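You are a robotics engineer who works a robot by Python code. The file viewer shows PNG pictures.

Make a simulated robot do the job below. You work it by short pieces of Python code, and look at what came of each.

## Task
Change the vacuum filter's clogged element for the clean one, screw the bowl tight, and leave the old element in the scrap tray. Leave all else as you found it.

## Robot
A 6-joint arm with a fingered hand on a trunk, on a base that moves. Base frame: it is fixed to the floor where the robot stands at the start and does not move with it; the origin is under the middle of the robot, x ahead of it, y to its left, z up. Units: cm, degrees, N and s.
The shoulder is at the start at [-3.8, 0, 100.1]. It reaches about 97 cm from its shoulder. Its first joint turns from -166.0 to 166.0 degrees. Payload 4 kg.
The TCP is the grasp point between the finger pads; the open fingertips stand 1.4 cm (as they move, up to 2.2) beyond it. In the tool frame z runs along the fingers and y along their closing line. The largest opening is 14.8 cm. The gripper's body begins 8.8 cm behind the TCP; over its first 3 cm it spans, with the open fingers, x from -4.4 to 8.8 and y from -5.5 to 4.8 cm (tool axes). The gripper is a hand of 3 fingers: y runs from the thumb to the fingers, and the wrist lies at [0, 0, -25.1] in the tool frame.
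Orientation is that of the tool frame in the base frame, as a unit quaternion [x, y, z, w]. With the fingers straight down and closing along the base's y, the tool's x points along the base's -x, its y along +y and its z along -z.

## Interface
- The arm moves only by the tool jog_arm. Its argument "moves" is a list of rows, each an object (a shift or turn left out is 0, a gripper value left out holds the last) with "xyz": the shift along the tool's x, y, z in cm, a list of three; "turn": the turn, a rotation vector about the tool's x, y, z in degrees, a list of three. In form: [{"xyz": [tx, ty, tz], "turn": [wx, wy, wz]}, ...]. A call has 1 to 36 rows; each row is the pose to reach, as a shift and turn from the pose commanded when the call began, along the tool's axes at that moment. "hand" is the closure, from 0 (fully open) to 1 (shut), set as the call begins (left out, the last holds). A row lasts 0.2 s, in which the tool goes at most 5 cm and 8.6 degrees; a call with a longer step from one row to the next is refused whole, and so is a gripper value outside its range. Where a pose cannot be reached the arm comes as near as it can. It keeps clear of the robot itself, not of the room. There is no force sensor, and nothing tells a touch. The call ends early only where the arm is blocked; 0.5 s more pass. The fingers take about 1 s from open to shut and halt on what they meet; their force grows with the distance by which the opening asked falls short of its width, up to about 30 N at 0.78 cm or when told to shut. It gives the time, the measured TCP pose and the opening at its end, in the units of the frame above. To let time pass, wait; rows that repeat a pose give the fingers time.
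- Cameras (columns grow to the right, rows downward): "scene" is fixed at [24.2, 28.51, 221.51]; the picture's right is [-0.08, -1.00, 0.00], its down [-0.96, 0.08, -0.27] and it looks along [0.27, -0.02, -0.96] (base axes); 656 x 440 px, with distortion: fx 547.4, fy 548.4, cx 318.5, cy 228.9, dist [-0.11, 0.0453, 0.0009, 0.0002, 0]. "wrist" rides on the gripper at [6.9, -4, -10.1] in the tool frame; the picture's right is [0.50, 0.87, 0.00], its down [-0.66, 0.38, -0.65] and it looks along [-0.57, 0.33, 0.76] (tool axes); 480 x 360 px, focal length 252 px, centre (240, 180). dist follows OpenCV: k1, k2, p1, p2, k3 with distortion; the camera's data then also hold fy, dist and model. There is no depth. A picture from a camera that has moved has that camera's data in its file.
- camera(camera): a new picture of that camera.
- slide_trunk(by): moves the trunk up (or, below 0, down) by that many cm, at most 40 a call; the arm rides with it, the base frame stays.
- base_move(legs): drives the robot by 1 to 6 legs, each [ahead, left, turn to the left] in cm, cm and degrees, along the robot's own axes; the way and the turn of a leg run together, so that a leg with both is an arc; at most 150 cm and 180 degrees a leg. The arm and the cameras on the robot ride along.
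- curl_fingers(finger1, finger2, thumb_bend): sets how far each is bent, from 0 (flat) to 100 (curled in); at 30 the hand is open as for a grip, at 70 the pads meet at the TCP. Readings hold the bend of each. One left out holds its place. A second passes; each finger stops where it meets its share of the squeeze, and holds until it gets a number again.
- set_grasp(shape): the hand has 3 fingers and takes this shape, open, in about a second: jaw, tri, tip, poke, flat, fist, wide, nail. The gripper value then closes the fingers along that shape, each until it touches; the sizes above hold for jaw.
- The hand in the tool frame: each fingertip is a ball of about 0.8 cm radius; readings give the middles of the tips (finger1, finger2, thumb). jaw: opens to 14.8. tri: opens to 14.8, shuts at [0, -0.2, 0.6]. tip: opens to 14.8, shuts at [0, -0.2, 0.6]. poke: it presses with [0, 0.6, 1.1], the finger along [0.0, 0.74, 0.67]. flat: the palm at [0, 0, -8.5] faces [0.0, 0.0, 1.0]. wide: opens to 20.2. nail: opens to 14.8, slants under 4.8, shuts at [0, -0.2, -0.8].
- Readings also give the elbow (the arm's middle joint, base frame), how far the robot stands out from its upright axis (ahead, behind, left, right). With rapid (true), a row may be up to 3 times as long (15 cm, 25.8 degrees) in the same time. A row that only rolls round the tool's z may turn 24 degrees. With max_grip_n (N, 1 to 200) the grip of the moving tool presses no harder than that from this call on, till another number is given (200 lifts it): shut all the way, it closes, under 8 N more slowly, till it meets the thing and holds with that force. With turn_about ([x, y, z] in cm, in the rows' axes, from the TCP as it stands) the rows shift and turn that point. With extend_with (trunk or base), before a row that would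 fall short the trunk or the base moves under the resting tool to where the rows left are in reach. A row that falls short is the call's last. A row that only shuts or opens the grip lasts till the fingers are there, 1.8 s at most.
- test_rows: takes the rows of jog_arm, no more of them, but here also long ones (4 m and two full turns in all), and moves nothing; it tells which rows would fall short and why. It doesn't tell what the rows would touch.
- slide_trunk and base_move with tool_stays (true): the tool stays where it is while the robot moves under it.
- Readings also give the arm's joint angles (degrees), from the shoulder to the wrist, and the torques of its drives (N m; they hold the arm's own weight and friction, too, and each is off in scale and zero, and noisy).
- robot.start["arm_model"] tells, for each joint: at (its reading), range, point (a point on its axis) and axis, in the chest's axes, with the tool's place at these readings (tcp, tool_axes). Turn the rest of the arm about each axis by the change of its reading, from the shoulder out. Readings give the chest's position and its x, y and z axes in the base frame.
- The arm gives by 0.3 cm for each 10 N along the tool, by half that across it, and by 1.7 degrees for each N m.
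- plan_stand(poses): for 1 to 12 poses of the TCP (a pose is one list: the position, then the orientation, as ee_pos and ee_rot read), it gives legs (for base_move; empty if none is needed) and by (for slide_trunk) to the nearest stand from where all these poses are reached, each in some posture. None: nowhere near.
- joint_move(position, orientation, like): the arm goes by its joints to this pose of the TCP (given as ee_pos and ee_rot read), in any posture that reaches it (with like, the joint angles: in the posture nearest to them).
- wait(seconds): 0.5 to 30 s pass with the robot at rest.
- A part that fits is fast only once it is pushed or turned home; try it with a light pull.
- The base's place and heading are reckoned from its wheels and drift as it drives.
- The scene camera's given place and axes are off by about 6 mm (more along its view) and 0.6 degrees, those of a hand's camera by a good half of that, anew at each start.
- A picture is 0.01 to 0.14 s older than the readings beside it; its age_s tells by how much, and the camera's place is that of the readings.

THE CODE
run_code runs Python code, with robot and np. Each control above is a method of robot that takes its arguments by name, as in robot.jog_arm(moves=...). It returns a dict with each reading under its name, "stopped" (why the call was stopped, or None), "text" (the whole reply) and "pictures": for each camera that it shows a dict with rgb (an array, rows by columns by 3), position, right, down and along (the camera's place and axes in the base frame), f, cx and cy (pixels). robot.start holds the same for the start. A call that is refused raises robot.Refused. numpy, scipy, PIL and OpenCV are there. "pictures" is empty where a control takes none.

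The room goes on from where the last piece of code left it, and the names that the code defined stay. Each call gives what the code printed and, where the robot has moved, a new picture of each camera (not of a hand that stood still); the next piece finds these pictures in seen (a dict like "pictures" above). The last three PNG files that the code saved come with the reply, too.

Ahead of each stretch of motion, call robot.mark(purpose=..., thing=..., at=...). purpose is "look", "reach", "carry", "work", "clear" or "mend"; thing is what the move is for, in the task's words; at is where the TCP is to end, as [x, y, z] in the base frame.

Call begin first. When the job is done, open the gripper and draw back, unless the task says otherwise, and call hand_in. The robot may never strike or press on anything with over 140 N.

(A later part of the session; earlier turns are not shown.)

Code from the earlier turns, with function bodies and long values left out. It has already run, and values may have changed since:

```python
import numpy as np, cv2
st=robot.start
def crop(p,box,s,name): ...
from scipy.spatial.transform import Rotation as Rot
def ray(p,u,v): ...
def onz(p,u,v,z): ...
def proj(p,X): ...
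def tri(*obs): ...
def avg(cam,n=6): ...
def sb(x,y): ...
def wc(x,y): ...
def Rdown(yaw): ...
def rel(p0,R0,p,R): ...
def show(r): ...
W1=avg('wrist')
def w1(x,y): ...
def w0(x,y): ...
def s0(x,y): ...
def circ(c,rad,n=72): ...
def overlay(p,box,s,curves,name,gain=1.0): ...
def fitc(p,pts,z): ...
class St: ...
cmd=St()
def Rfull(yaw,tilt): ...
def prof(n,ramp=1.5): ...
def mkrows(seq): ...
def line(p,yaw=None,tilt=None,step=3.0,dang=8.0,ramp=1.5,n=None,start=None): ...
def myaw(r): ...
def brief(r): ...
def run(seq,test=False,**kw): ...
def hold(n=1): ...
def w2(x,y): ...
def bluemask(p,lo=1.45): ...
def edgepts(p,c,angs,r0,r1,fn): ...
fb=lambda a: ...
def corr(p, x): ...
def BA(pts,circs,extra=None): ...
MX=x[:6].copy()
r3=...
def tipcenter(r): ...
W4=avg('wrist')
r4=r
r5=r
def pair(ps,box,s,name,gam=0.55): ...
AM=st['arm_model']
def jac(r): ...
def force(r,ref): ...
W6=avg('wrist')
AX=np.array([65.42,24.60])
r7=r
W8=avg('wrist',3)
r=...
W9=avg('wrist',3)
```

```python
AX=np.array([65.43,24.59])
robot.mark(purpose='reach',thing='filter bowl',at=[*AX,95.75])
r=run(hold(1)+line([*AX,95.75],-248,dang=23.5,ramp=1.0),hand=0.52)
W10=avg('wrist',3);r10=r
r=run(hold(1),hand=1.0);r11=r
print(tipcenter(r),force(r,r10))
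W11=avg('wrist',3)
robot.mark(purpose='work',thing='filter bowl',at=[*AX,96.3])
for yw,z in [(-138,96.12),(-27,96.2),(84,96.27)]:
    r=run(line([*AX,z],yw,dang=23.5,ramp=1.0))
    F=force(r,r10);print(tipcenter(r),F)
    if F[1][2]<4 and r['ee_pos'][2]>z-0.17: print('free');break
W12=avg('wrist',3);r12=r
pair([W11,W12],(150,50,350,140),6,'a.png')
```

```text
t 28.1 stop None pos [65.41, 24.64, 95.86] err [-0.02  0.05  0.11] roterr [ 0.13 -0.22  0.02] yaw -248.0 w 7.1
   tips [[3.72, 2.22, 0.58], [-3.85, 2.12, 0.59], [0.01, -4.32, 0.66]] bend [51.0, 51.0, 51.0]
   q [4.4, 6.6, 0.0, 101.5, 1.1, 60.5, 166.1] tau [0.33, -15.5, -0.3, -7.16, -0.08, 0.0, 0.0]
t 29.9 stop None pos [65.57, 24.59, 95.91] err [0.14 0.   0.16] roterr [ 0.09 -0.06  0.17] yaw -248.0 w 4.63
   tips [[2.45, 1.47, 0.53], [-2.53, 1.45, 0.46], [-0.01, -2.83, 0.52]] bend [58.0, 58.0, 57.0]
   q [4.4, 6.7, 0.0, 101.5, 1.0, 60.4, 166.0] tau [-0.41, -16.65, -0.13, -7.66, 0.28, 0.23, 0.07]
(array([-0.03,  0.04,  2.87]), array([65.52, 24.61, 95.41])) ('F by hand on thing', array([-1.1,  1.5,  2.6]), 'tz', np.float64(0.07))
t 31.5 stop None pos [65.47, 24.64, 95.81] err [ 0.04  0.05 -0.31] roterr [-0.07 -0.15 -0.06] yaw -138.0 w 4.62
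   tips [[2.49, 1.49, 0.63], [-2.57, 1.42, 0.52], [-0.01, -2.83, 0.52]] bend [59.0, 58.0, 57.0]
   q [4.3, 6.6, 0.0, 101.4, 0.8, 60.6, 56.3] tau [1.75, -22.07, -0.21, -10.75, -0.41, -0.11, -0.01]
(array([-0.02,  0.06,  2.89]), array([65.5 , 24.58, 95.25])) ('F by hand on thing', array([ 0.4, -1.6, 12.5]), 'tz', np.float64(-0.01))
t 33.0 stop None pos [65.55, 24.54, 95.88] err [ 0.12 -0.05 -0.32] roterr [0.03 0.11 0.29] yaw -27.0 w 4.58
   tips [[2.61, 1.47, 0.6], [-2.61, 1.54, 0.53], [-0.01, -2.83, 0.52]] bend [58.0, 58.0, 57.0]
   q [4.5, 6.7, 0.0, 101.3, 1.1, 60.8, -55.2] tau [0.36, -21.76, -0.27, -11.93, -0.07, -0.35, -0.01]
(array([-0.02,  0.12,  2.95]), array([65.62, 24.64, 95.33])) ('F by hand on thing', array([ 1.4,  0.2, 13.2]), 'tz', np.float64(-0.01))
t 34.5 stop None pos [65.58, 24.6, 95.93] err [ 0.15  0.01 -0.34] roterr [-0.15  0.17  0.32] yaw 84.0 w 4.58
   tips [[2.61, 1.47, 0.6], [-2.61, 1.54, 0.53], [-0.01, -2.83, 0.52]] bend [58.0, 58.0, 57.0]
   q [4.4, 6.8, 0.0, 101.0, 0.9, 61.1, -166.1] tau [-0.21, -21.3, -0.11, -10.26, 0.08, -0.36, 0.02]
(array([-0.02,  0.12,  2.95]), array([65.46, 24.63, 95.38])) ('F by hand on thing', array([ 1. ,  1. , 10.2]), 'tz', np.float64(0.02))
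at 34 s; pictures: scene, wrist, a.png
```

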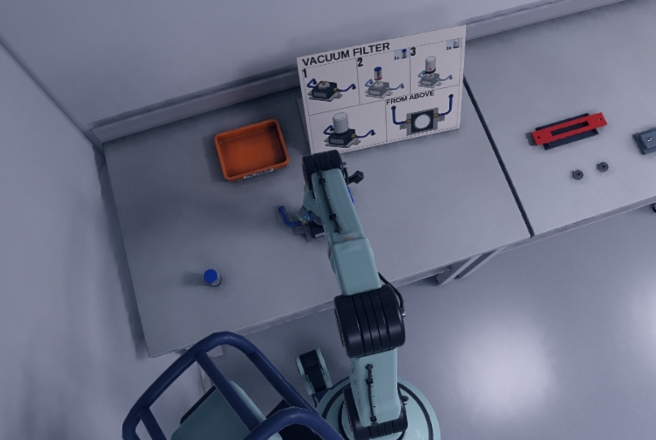

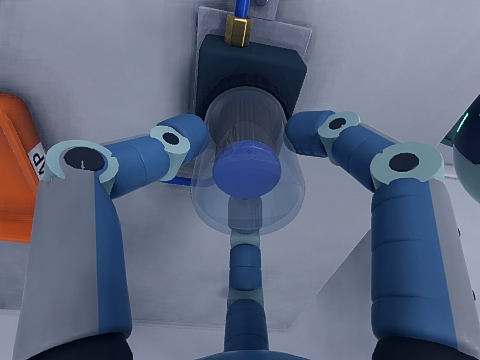

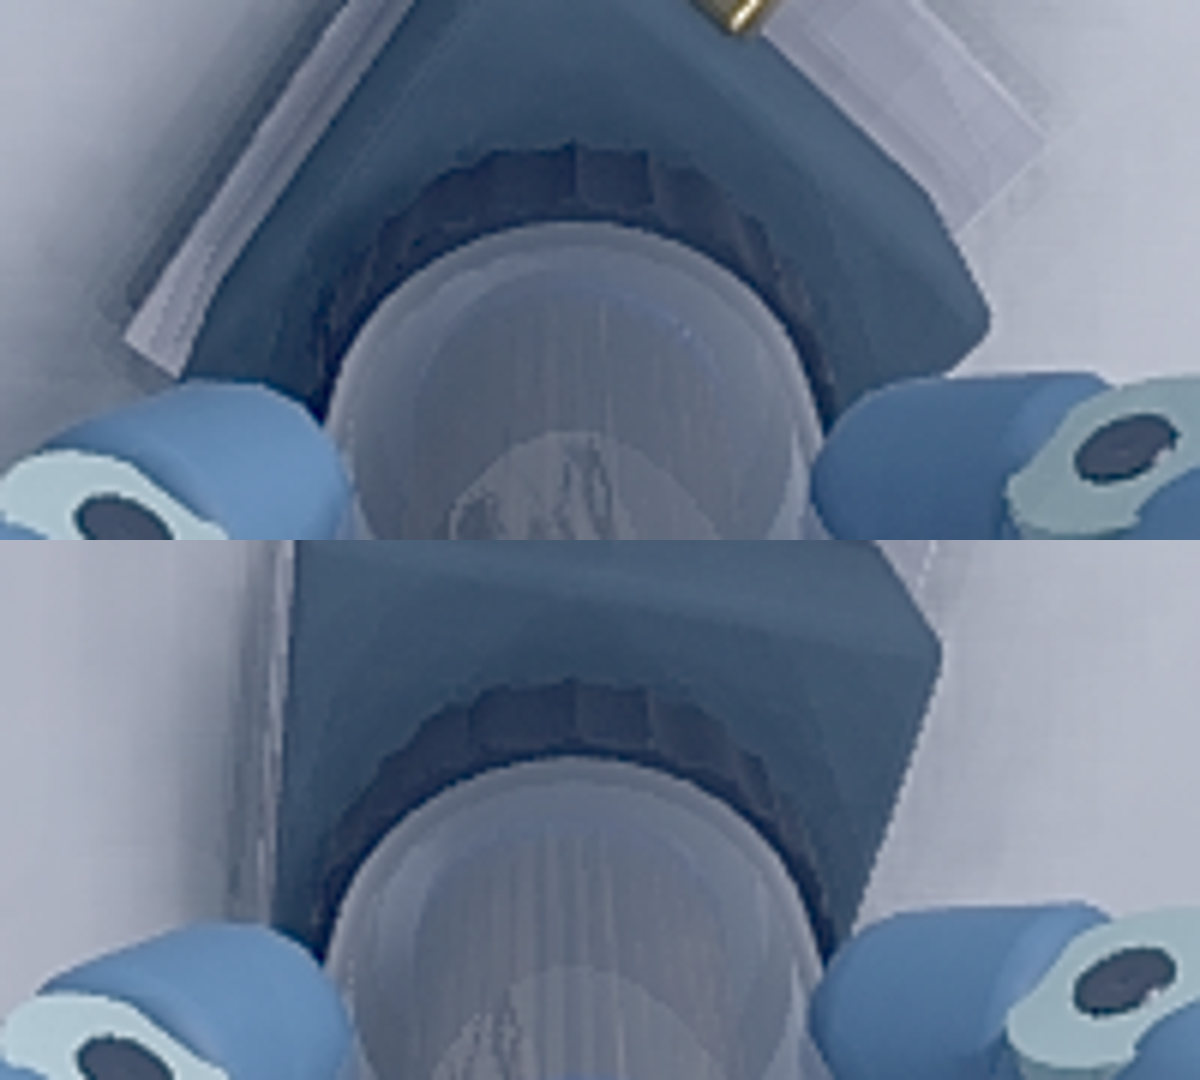

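```python
AX=np.array([65.44,24.59])
robot.mark(purpose='reach',thing='filter bowl',at=[*AX,95.95])
r=run(hold(1)+line([*AX,95.95],-248,dang=23.5,ramp=1.0),hand=0.52)
W13=avg('wrist',3);r13=r
r=run(hold(1),hand=1.0);r14=r
print(tipcenter(r),force(r,r13))
W14=avg('wrist',3)
robot.mark(purpose='work',thing='filter bowl',at=[*AX,96.5])
for yw,z in [(-108,96.35),(84,96.47)]:
    r=run(line([*AX,z],yw,dang=23.5,ramp=1.0))
    F=force(r,r13);print(tipcenter(r),F)
    if F[1][2]<5 and r['ee_pos'][2]>z-0.2: print('free');break
W15=avg('wrist',3);r15=r
pair([W14,W15],(150,50,350,140),6,'a.png')
```

```text
t 39.1 stop None pos [65.45, 24.63, 95.87] err [ 0.01  0.04 -0.08] roterr [ 0.25 -0.03  0.02] yaw -248.0 w 7.12
   tips [[3.88, 2.21, 0.65], [-3.74, 2.22, 0.56], [-0.06, -4.39, 0.62]] bend [51.0, 51.0, 51.0]
   q [4.4, 6.7, 0.0, 101.2, 1.2, 60.8, 166.0] tau [0.38, -16.37, -0.3, -7.04, -0.03, 0.07, 0.01]
t 40.7 stop None pos [65.6, 24.8, 96.06] err [0.16 0.21 0.11] roterr [ 0.1  -0.06  0.43] yaw -248.0 w 4.51
   tips [[2.77, 1.57, 0.48], [-2.58, 1.5, 0.53], [0.02, -2.86, 0.47]] bend [58.0, 59.0, 58.0]
   q [4.4, 6.7, 0.0, 101.2, 1.2, 60.7, 165.7] tau [0.54, -17.02, -0.26, -6.61, -0.01, 0.41, 0.03]
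(array([0.11, 0.15, 3.01]), array([65.5 , 24.64, 95.57])) ('F by hand on thing', array([-1.4, -0.2,  0.9]), 'tz', np.float64(0.02))
t 42.5 stop None pos [65.44, 24.5, 96.41] err [ 0.   -0.09  0.06] roterr [0.09 0.07 0.02] yaw -108.0 w 4.51
   tips [[2.6, 1.62, 0.54], [-2.58, 1.5, 0.53], [0.02, -2.86, 0.47]] bend [58.0, 59.0, 58.0]
   q [4.5, 6.4, 0.0, 100.9, 1.1, 61.4, 25.9] tau [0.07, -15.82, -0.18, -7.27, 0.01, 0.08, 0.03]
(array([0.04, 0.11, 2.97]), array([65.56, 24.51, 95.9 ])) ('F by hand on thing', array([ 0.1,  0.3, -0.3]), 'tz', np.float64(0.02))
free
at 42 s; pictures: scene, wrist, a.png
```

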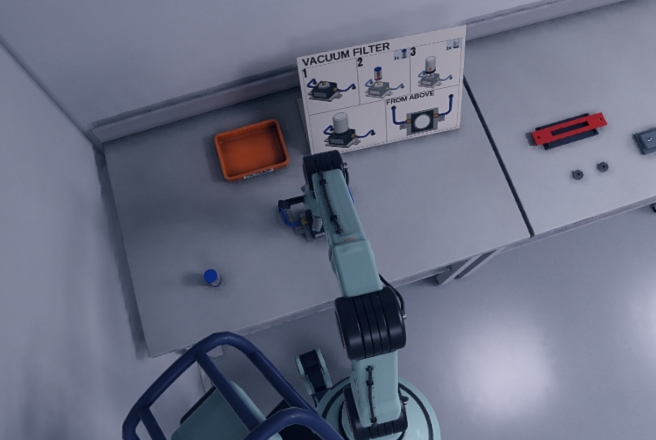

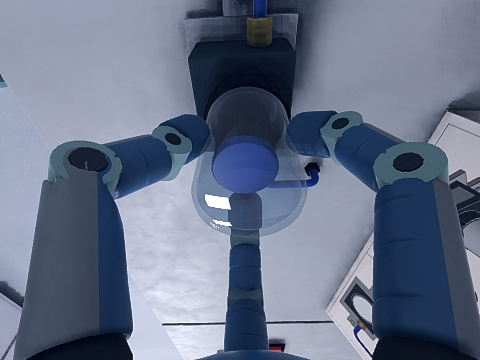

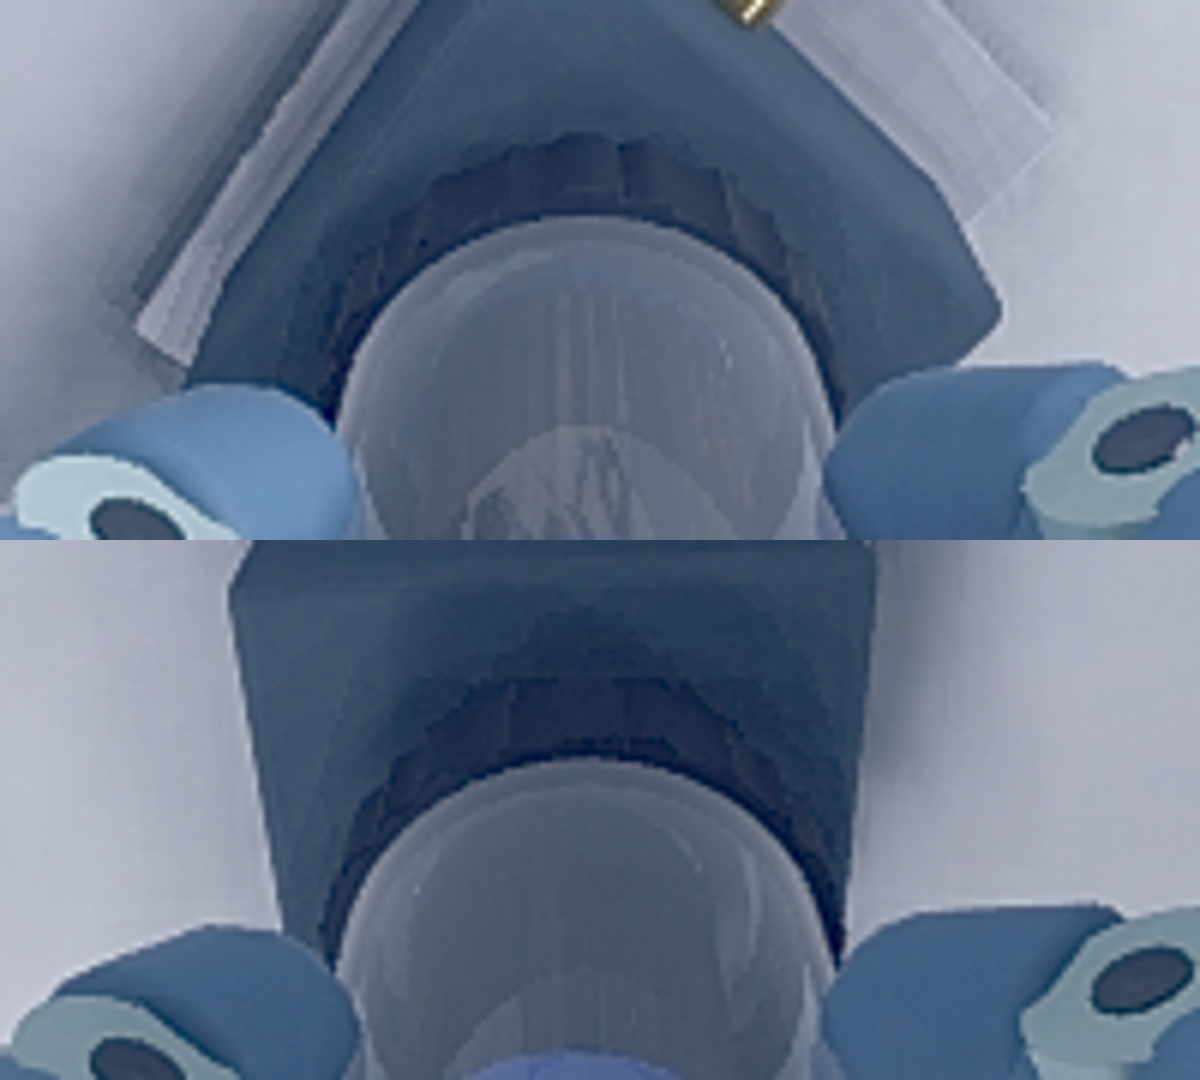

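```python
def curve(wps,yaw=None,tilt=None,rad=3.0,vmax=4.2,v0=0.8,v1=0.6,acc=1.1,dec=0.9,dang=8.0,span=(0.0,1.0),slow=None):
    # rounded polyline from the commanded pose; speeds in cm per row
    P=[cmd.p.copy()]+[np.array(w,float) for w in wps];pts=[P[0]]
    rads=rad if hasattr(rad,'__len__') else [rad]*(len(P)-2)
    for i in range(1,len(P)-1):
        a,b,c=P[i-1],P[i],P[i+1];la,lc=np.linalg.norm(a-b),np.linalg.norm(c-b)
        ra=min(rads[i-1],la*(1 if i==1 else .5));rc=min(rads[i-1],lc*(1 if i==len(P)-2 else .5))
        s,e=b+(a-b)/la*ra,b+(c-b)/lc*rc
        for t in np.linspace(0,1,20): pts.append((1-t)**2*s+2*t*(1-t)*b+t*t*e)
    pts.append(P[-1]);pts=np.array(pts);S=np.r_[0,np.cumsum(np.linalg.norm(np.diff(pts,axis=0),axis=1))];L=S[-1]
    yaw=cmd.yaw if yaw is None else yaw;tilt=cmd.tilt if tilt is None else np.array(tilt,float)
    ss=np.linspace(0,L,800);u=np.clip((ss/L-span[0])/(span[1]-span[0]),0,1);w=0.5*u+0.5*u*u*(3-2*u)
    A=np.hypot(yaw-cmd.yaw,np.linalg.norm(tilt-cmd.tilt))
    v=np.minimum.reduce([np.full(800,vmax),np.sqrt(v0**2+2*acc*ss),np.sqrt(v1**2+2*dec*(L-ss)),dang/np.maximum(A*np.gradient(w,ss),1e-6)])
    if slow:
        for a,b,vv in slow:
            a=a if a>=0 else L+a;b=b if b>0 else L+b
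            d=np.maximum(0,np.maximum(a-ss,ss-b));v=np.minimum(v,np.sqrt(vv**2+2*dec*d))
    T=np.r_[0,np.cumsum(np.diff(ss)/(.5*(v[1:]+v[:-1])))];n=int(np.ceil(T[-1]));out=[]
    for k in range(1,n+1):
        s=np.interp(T[-1]*k/n,T,ss);f=np.interp(s,ss,w)
        out.append((np.array([np.interp(s,S,pts[:,j]) for j in range(3)]),cmd.yaw+(yaw-cmd.yaw)*f,cmd.tilt+(tilt-cmd.tilt)*f))
    return out
def pr(seq): print(np.array([[*p,y] for p,y,t in seq]).round(1).tolist())
BP=np.array([60.5,9.0])
seq=curve([[*AX,105.0],[*BP,103.0],[*BP,91.7]],yaw=-128,rad=[2.2,7],span=(0.2,0.85),slow=[(0,6,1.8)]);pr(seq)
t=run(seq,test=True)
if 'every row' in t:
    robot.mark(purpose='carry',thing='filter bowl',at=[*BP,91.1])
    r=run(seq);r16=r
    W16=avg('wrist',3);S16=avg('scene')
    crop(S16,(270,175,440,290),6,'a.png')
```

```text
[[65.4, 24.6, 97.6, -108.0], [65.4, 24.6, 99.4, -108.0], [65.4, 24.6, 101.1, -108.0], [65.4, 24.6, 102.9, -108.0], [65.1, 23.4, 104.7, -109.4], [64.1, 20.4, 104.5, -112.2], [62.9, 16.6, 104.0, -116.5], [61.7, 12.9, 103.1, -121.1], [60.8, 10.0, 100.5, -125.2], [60.5, 9.1, 97.2, -127.7], [60.5, 9.0, 94.5, -128.0], [60.5, 9.0, 92.7, -128.0], [60.5, 9.0, 91.7, -128.0]]
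13 every row is in reach
fingertips at the last pose, as now bent (base frame): [[63.4, 10.1, 91.2], [60.1, 6.0, 91.2], [58.3, 10.7, 91.2]]
t 45.5 stop None pos [60.37, 8.82, 91.79] err [-0.13 -0.18  0.09] roterr [0.21 0.1  0.05] yaw -128.0 w 4.51
   tips [[2.65, 1.57, 0.55], [-2.58, 1.5, 0.53], [0.02, -2.86, 0.47]] bend [58.0, 59.0, 58.0]
   q [26.7, 4.2, 0.0, 114.1, 6.6, 51.9, 20.5] tau [0.75, -13.77, -0.28, -6.83, 0.04, -0.02, 0.05]
at 45 s; pictures: scene, wrist, a.png
```

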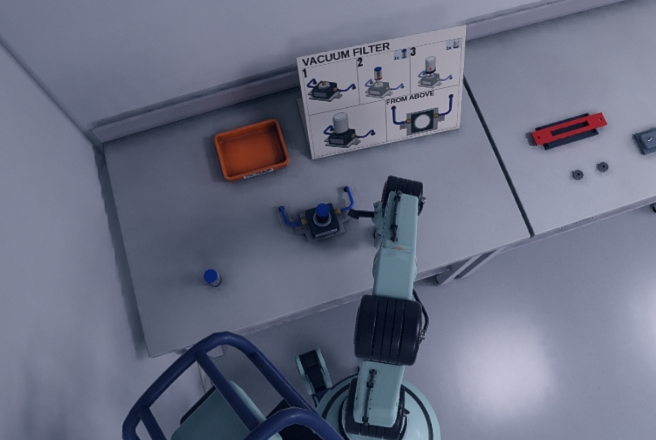

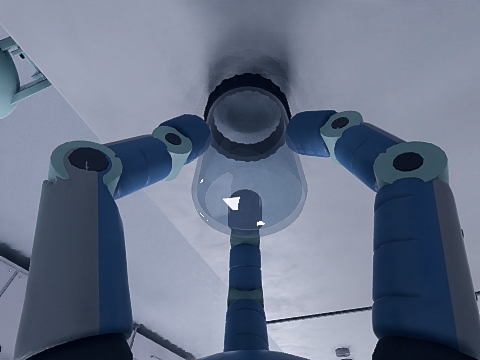

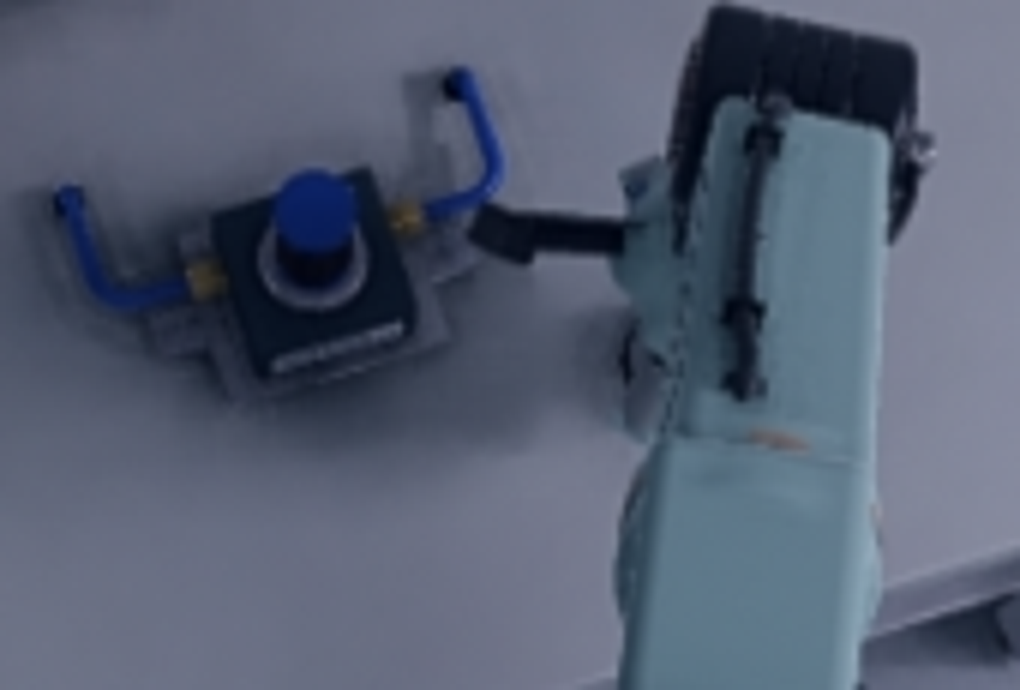

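```python
r=run(line([*BP,91.05],n=2,ramp=0));r17=r;print(force(r,r16))
W17=avg('wrist',3)
pair([W16,W17],(150,30,350,140),5,'a.png')
```

```text
t 46.3 stop None pos [60.34, 8.92, 91.15] err [-0.16 -0.08  0.1 ] roterr [0.21 0.1  0.05] yaw -128.0 w 4.51
   tips [[2.65, 1.57, 0.55], [-2.58, 1.5, 0.53], [0.02, -2.86, 0.47]] bend [58.0, 59.0, 58.0]
   q [26.6, 4.8, 0.0, 114.5, 6.7, 50.9, 20.5] tau [1.01, -14.56, -0.16, -6.3, 0.05, 0.0, 0.02]
('F by hand on thing', array([-0.3,  0. ,  0.3]), 'tz', np.float64(-0.03))
at 46 s; pictures: scene, wrist, a.png
```

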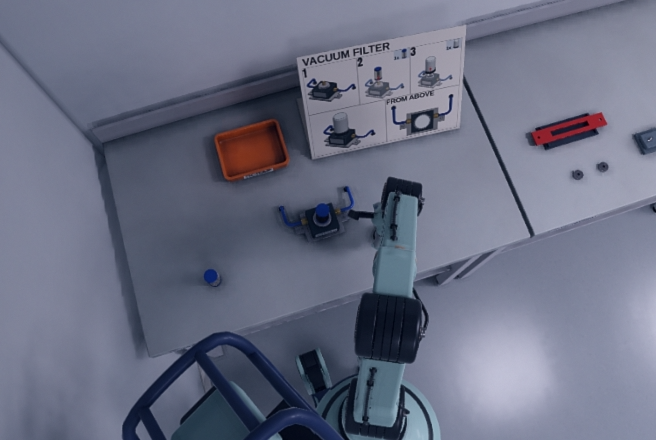

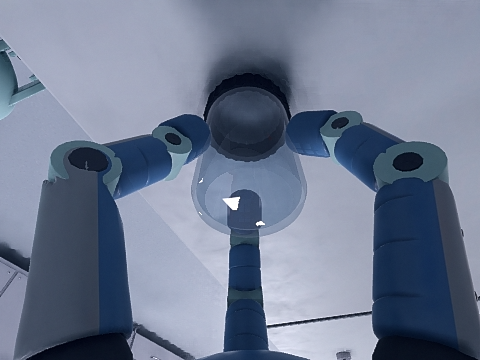

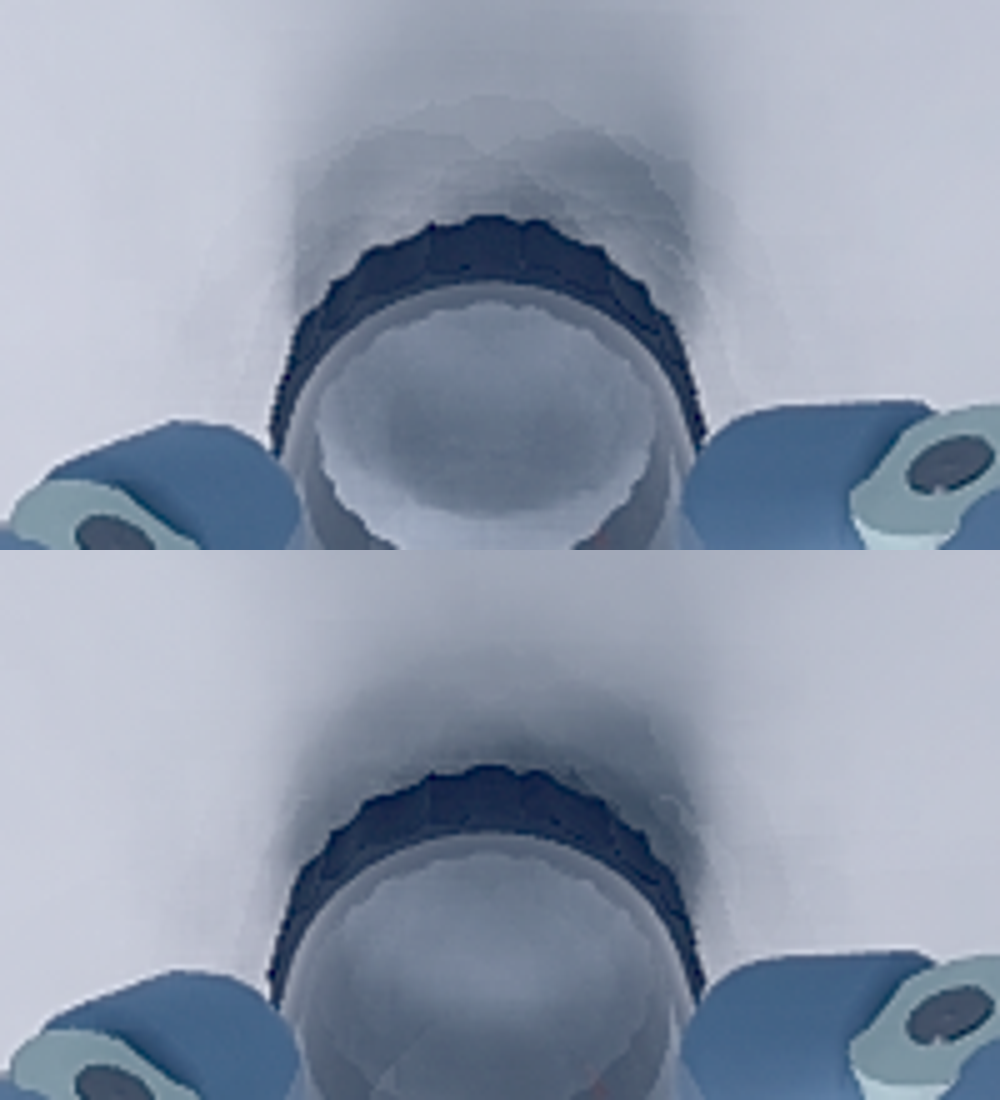

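```python
r=run(line([*BP,90.65],n=1,ramp=0));r18=r;print(force(r,r16))
W18=avg('wrist',3)
pair([W17,W18],(150,30,350,140),5,'a.png')
```

```text
t 46.8 stop None pos [60.36, 8.88, 90.76] err [-0.14 -0.12  0.11] roterr [0.21 0.1  0.05] yaw -128.0 w 4.51
   tips [[2.65, 1.57, 0.55], [-2.58, 1.5, 0.53], [0.02, -2.86, 0.47]] bend [58.0, 59.0, 58.0]
   q [26.6, 5.1, 0.0, 114.7, 6.7, 50.4, 20.5] tau [0.96, -14.2, -0.22, -5.81, 0.15, 0.12, -0.02]
('F by hand on thing', array([-0.7,  0.6, -0.6]), 'tz', np.float64(-0.07))
at 47 s; pictures: scene, wrist, a.png
```

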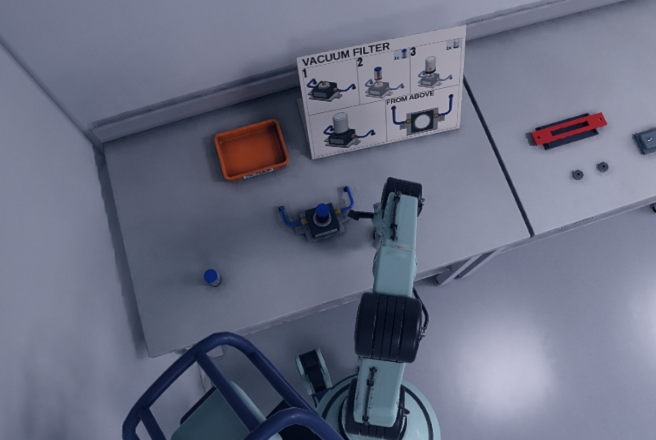

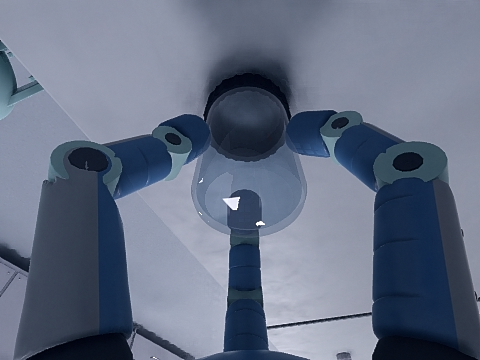

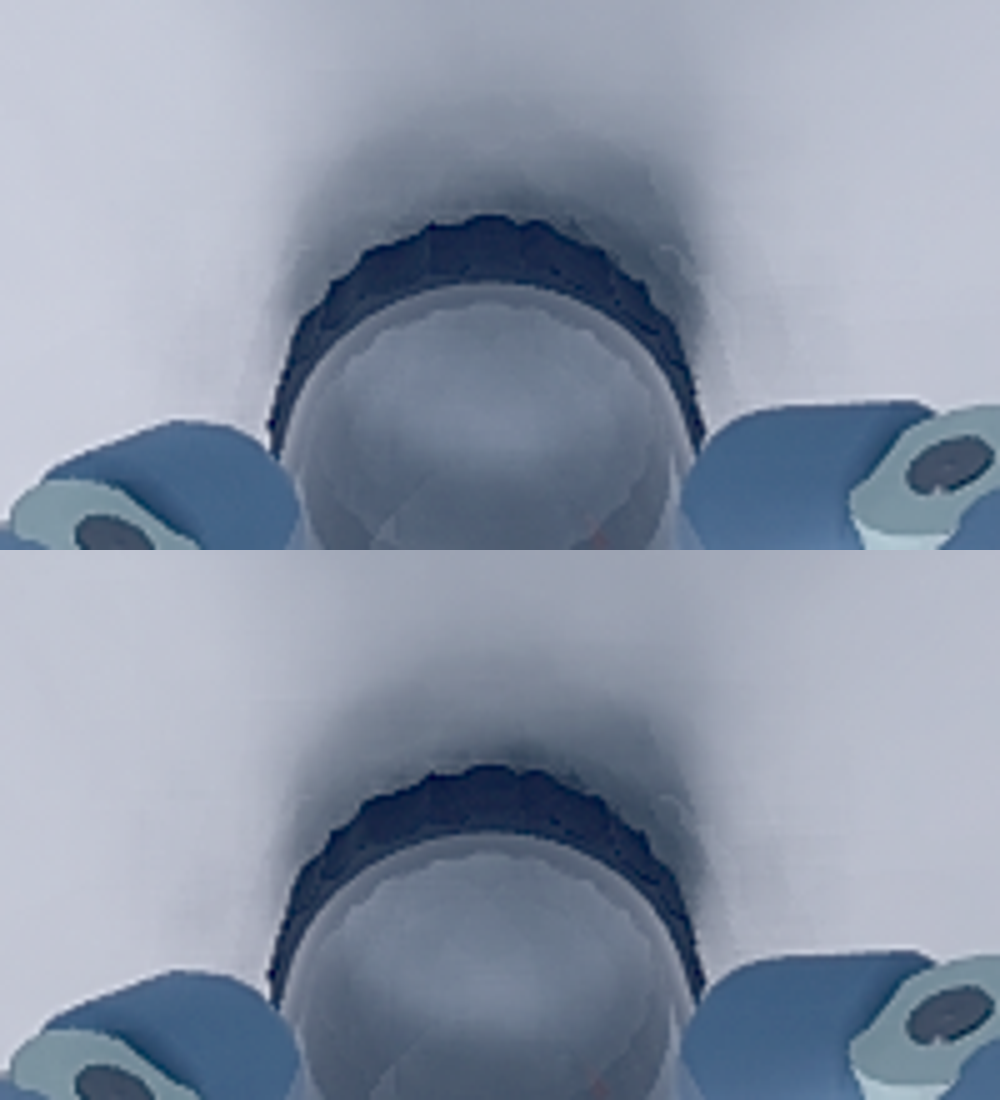

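```python
r=run(line([*BP,90.25],n=1,ramp=0));r19=r;print(force(r,r16))
W19=avg('wrist',3)
pair([W18,W19],(150,30,350,140),5,'a.png')
```

```text
t 47.1 stop None pos [60.36, 8.89, 90.71] err [-0.14 -0.11  0.46] roterr [ 0.15 -0.05  0.05] yaw -128.0 w 4.51
   tips [[2.62, 1.51, 0.45], [-2.58, 1.5, 0.53], [0.02, -2.86, 0.47]] bend [58.0, 59.0, 58.0]
   q [26.5, 5.2, 0.0, 114.7, 6.7, 50.2, 20.5] tau [-0.54, -8.5, -0.31, -2.73, 0.57, -0.06, -0.01]
('F by hand on thing', array([  0.8,   2.5, -13.7]), 'tz', np.float64(-0.06))
at 47 s; pictures: scene, wrist, a.png
```

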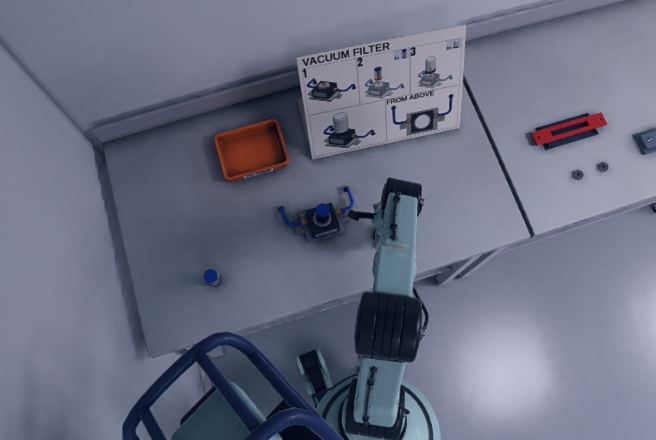

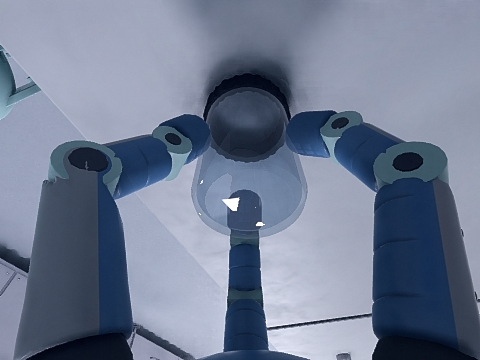

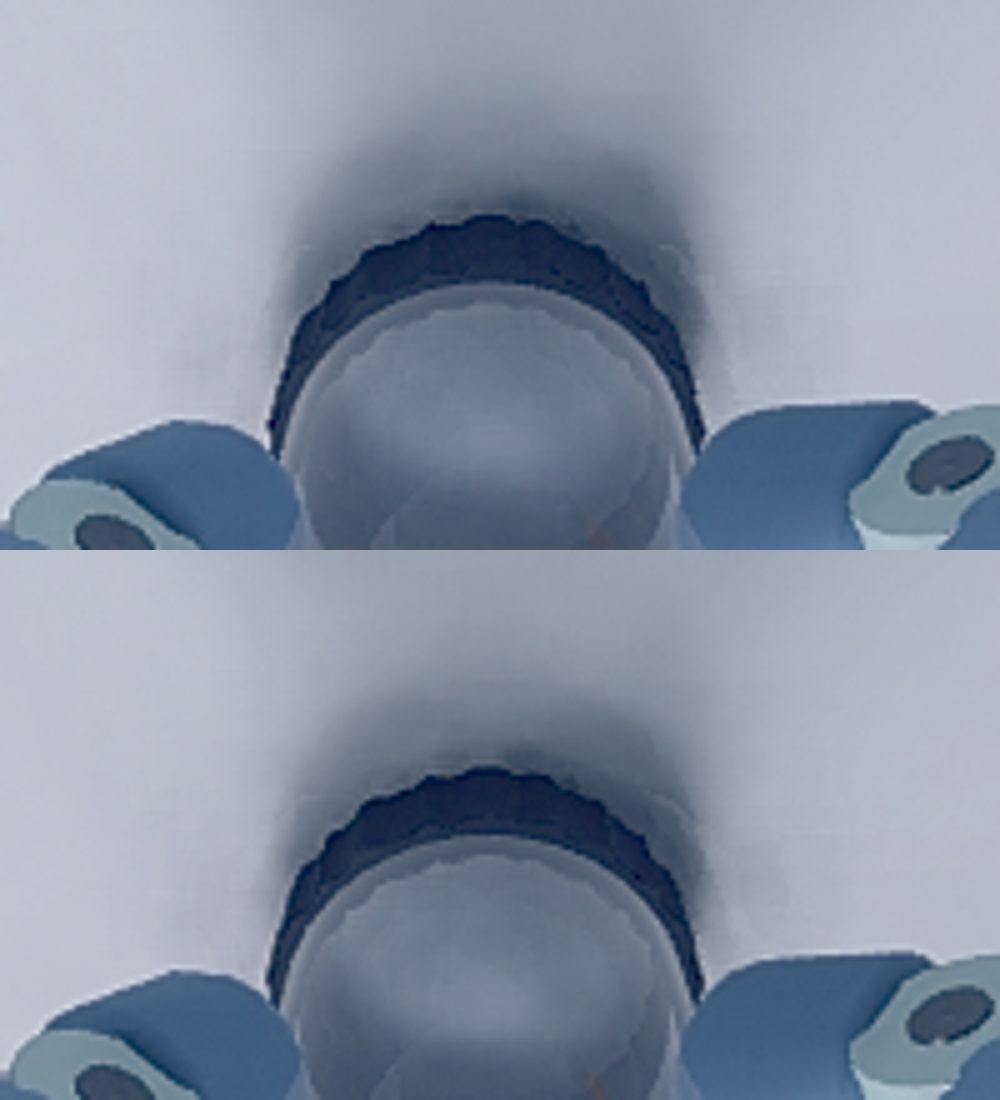

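```python
BOWL=tipcenter(r18)[1];print(BOWL)
robot.mark(purpose='clear',thing='filter bowl',at=[*BP,90.65])
r=run(line([*BP,90.65],n=1,ramp=0),hand=0.5)
W20=avg('wrist',3);r20=r
seq=curve([[*BP,101.5],[*AX,102.0],[*AX,95.5]],yaw=-108,rad=[6,4.0],span=(0.15,0.85));pr(seq)
t=run(seq,test=True)
pair([W19,W20],(150,30,350,250),3,'a.png')
```

```text
[60.48  8.85 90.24]
t 47.8 stop None pos [60.42, 9.09, 90.75] err [-0.08  0.09  0.1 ] roterr [0.21 0.1  0.05] yaw -128.0 w 5.23
   tips [[2.88, 1.74, 0.63], [-2.83, 1.74, 0.43], [-0.06, -3.28, 0.59]] bend [56.0, 56.0, 56.0]
   q [26.4, 5.2, 0.0, 114.8, 6.7, 50.2, 20.6] tau [0.65, -14.08, -0.23, -6.04, 0.14, 0.01, 0.06]
[[60.5, 9.0, 91.8, -128.0], [60.5, 9.0, 94.0, -128.0], [60.5, 9.1, 97.0, -126.9], [61.0, 10.7, 100.3, -123.5], [62.1, 14.1, 101.6, -119.1], [63.3, 17.8, 101.8, -114.6], [64.4, 21.4, 101.9, -110.7], [65.3, 24.0, 100.5, -108.3], [65.4, 24.6, 98.1, -108.0], [65.4, 24.6, 96.4, -108.0], [65.4, 24.6, 95.5, -108.0]]
11 every row is in reach
fingertips at the last pose, as now bent (base frame): [[68.7, 27.6, 94.9], [66.4, 20.3, 95.0], [61.3, 25.9, 94.9]]
at 48 s; pictures: scene, wrist, a.png
```

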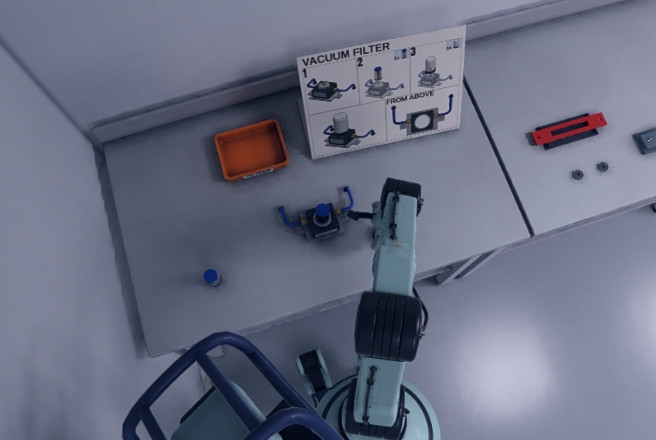

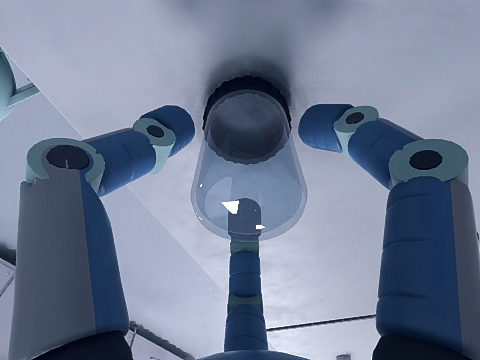

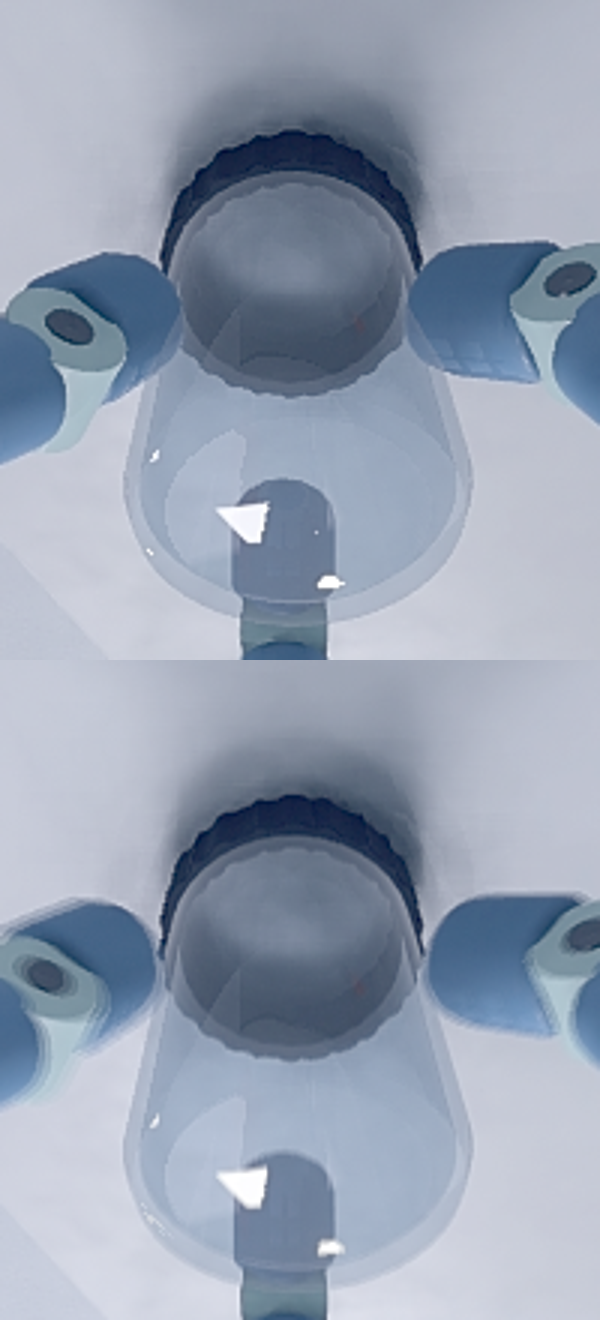

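```python
robot.mark(purpose='reach',thing='clogged element',at=[*AX,95.5])
r=run(seq,hand=0.53);r21=r
W21=avg('wrist')
overlay(corr(W21,MX),(130,30,370,260),5,[circ([*AX,96.58],1.66),circ([*AX,90.9],1.66),circ([*AX,89.7],2.1)],'a.png',1.6)
```

```text
t 50.6 stop None pos [65.38, 24.75, 95.48] err [-0.06  0.16 -0.02] roterr [-0.07  0.09 -0.07] yaw -108.0 w 6.79
   tips [[3.69, 2.09, 0.6], [-3.64, 2.15, 0.65], [0.01, -4.22, 0.56]] bend [51.0, 52.0, 52.0]
   q [4.1, 6.9, 0.0, 101.7, 0.8, 60.1, 26.5] tau [0.37, -16.34, -0.23, -6.76, 0.11, -0.04, -0.02]
at 51 s; pictures: scene, wrist, a.png
```

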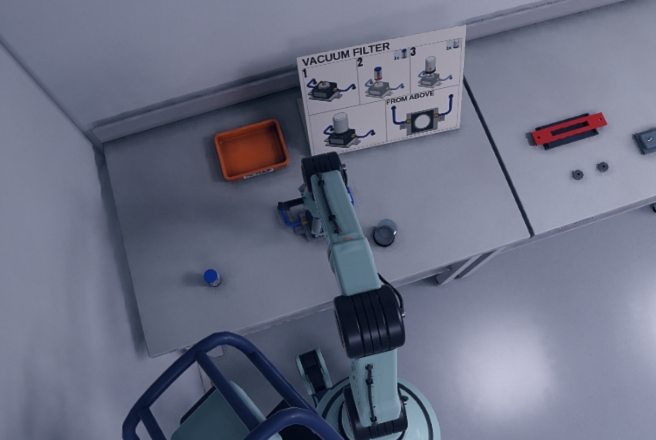

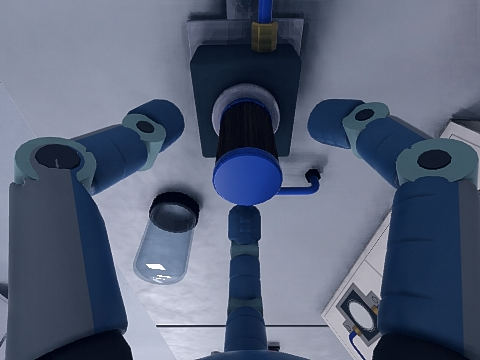

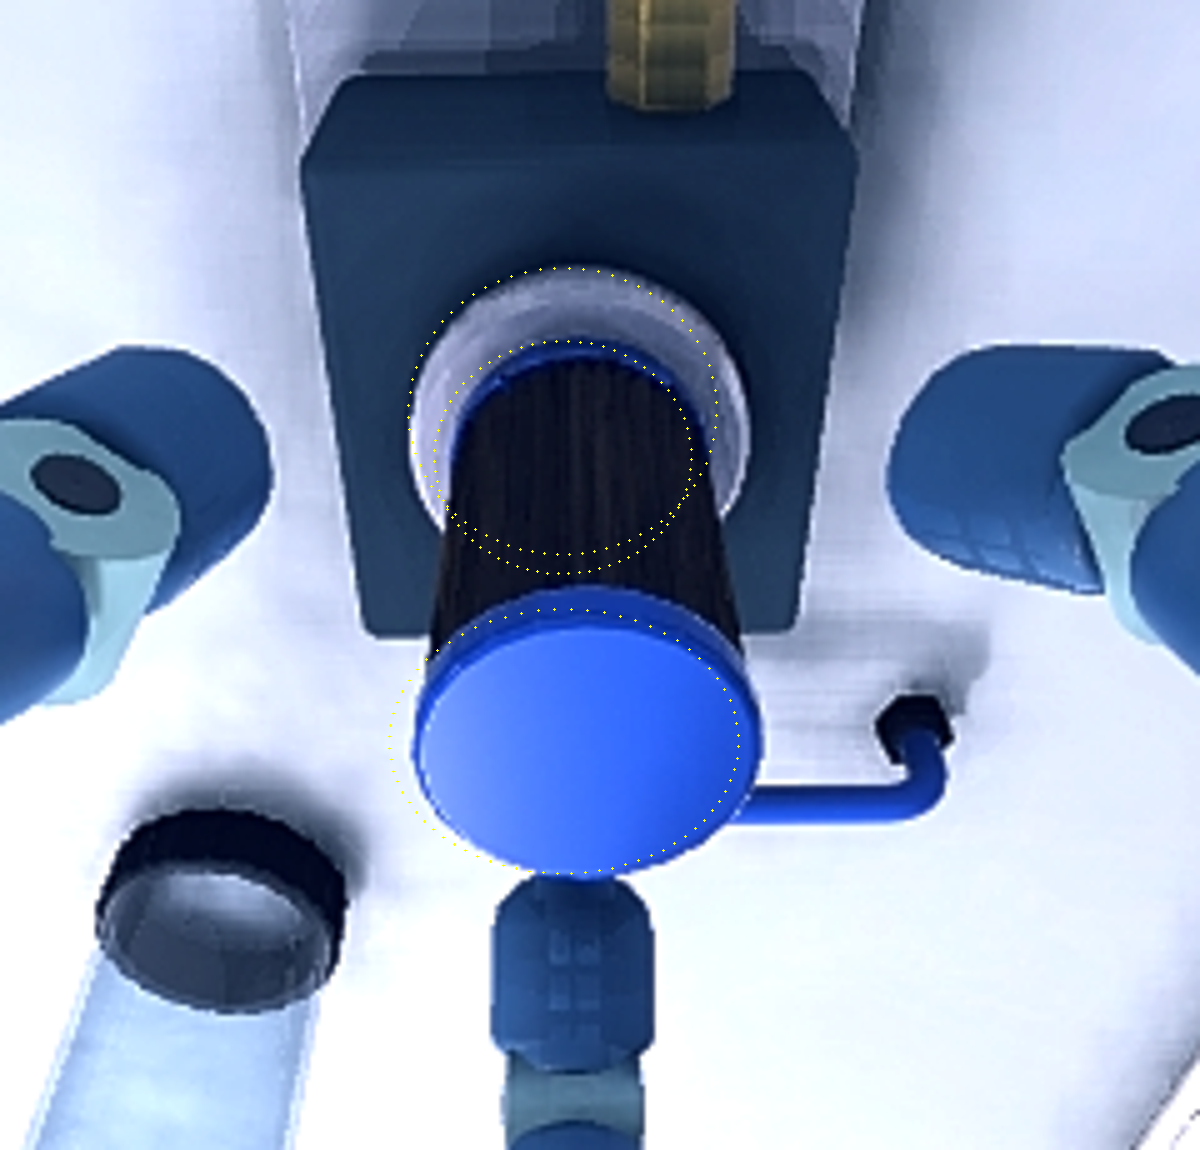

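```python
r=run(hold(1),hand=1.0);r22=r;print(tipcenter(r),force(r,r21))
W22=avg('wrist')
robot.mark(purpose='work',thing='clogged element',at=[*AX,100.0])
r=run(curve([[*AX,100.0]],v0=0.3,acc=0.25,vmax=1.5));r23=r;print(tipcenter(r),force(r,r21))
W23=avg('wrist')
pair([W22,W23],(150,30,350,220),3,'a.png')
```

```text
t 52.7 stop None pos [65.45, 24.81, 95.51] err [0.01 0.22 0.01] roterr [-0.07  0.09 -0.23] yaw -108.0 w 2.68
   tips [[1.79, 0.9, 0.52], [-1.99, 1.09, 0.49], [0.07, -1.75, 0.46]] bend [64.0, 62.0, 64.0]
   q [4.1, 6.9, 0.0, 101.8, 0.8, 60.0, 26.6] tau [1.47, -17.19, -0.3, -8.27, -0.64, -0.41, 0.01]
(array([-0.14,  0.27,  2.03]), array([65.66, 24.6 , 95.02])) ('F by hand on thing', array([ 2. , -3. ,  2.3]), 'tz', np.float64(0.03))
t 54.4 stop None pos [65.51, 24.73, 100.16] err [0.07 0.14 0.16] roterr [ 0.    0.   -0.07] yaw -108.0 w 2.67
   tips [[1.79, 0.9, 0.52], [-2.0, 1.26, 0.56], [0.07, -1.75, 0.46]] bend [64.0, 62.0, 64.0]
   q [4.4, 4.6, 0.0, 97.1, 0.8, 67.0, 26.3] tau [0.2, -15.1, -0.13, -7.42, 0.04, 0.12, 0.05]
(array([-0.18,  0.3 ,  2.06]), array([65.73, 24.47, 99.65])) ('F by hand on thing', array([-0.2, -0.2, -0.1]), 'tz', np.float64(0.07))
at 54 s; pictures: scene, wrist, a.png
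```

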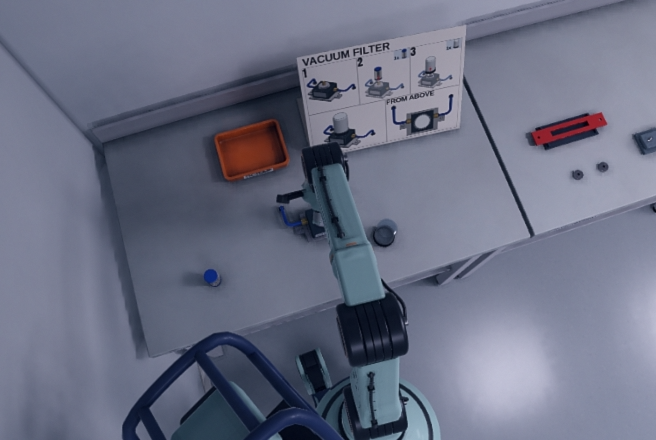

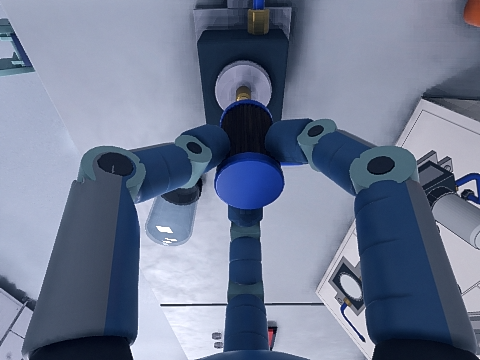

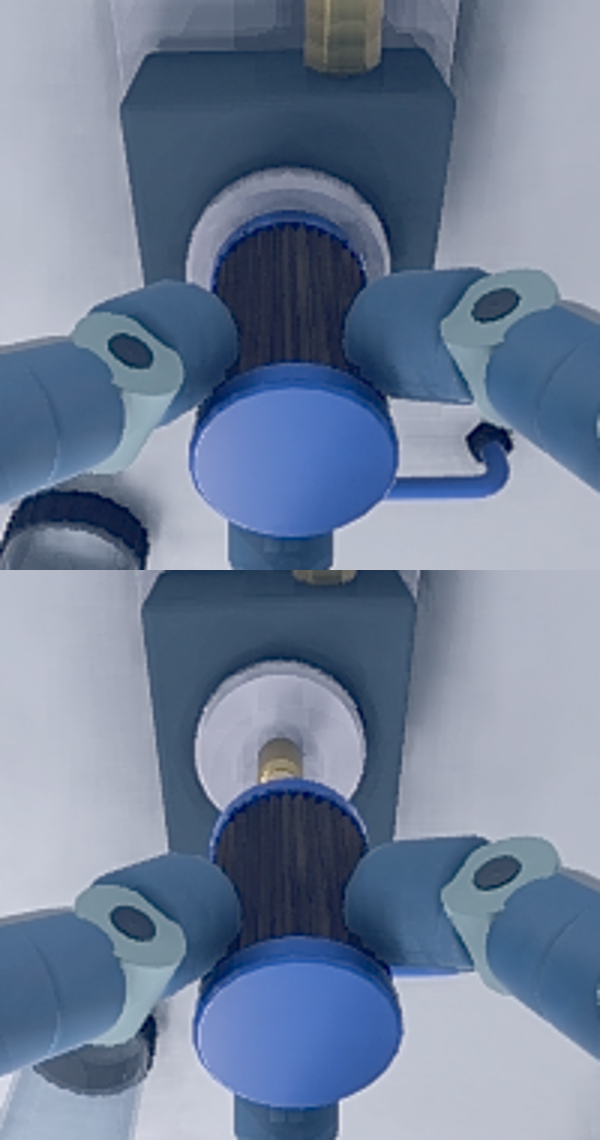

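```python
c1=corr(W1,MX)
def wb(x,y): return (165+x/8-.5,145+y/8-.5)
for z in (88.3,88.8):
    Cn=np.array([onz(c1,*wb(*q),z) for q in [(300,140),(930,430),(660,715),(70,490)]]);print(z,Cn.round(1).tolist(),Cn.mean(0).round(1))
print('floor corner',onz(c1,*wb(637,617),85.4).round(1))
print('scene',[ (onz(S16,*sb(*q)[1:],88.6)+[1.15,.1,0]).round(1).tolist() for q in [(590,320),(222,420),(150,160),(520,58)]])
crop(W4,(110,245,180,325),12,'b.png')
overlay(corr(W23,MX),(200,45,290,125),12,[circ([*AX,z],.5) for z in (90.8,91.8,92.8)]+[circ([*AX,90.8],2.2)],'a.png',1.0)
```

```text
88.3 [[82.0, 32.3, 88.3], [78.6, 48.7, 88.3], [91.1, 51.7, 88.3], [94.6, 34.7, 88.3]] [86.5 41.9 88.3]
88.8 [[81.6, 32.1, 88.8], [78.3, 48.3, 88.8], [90.6, 51.3, 88.8], [94.0, 34.5, 88.8]] [86.1 41.6 88.8]
floor corner [91.  50.8 85.4]
scene [[81.3, 32.3, 88.6], [78.0, 48.5, 88.6], [90.6, 51.4, 88.6], [94.3, 34.6, 88.6]]
at 54 s; pictures: b.png, a.png
```

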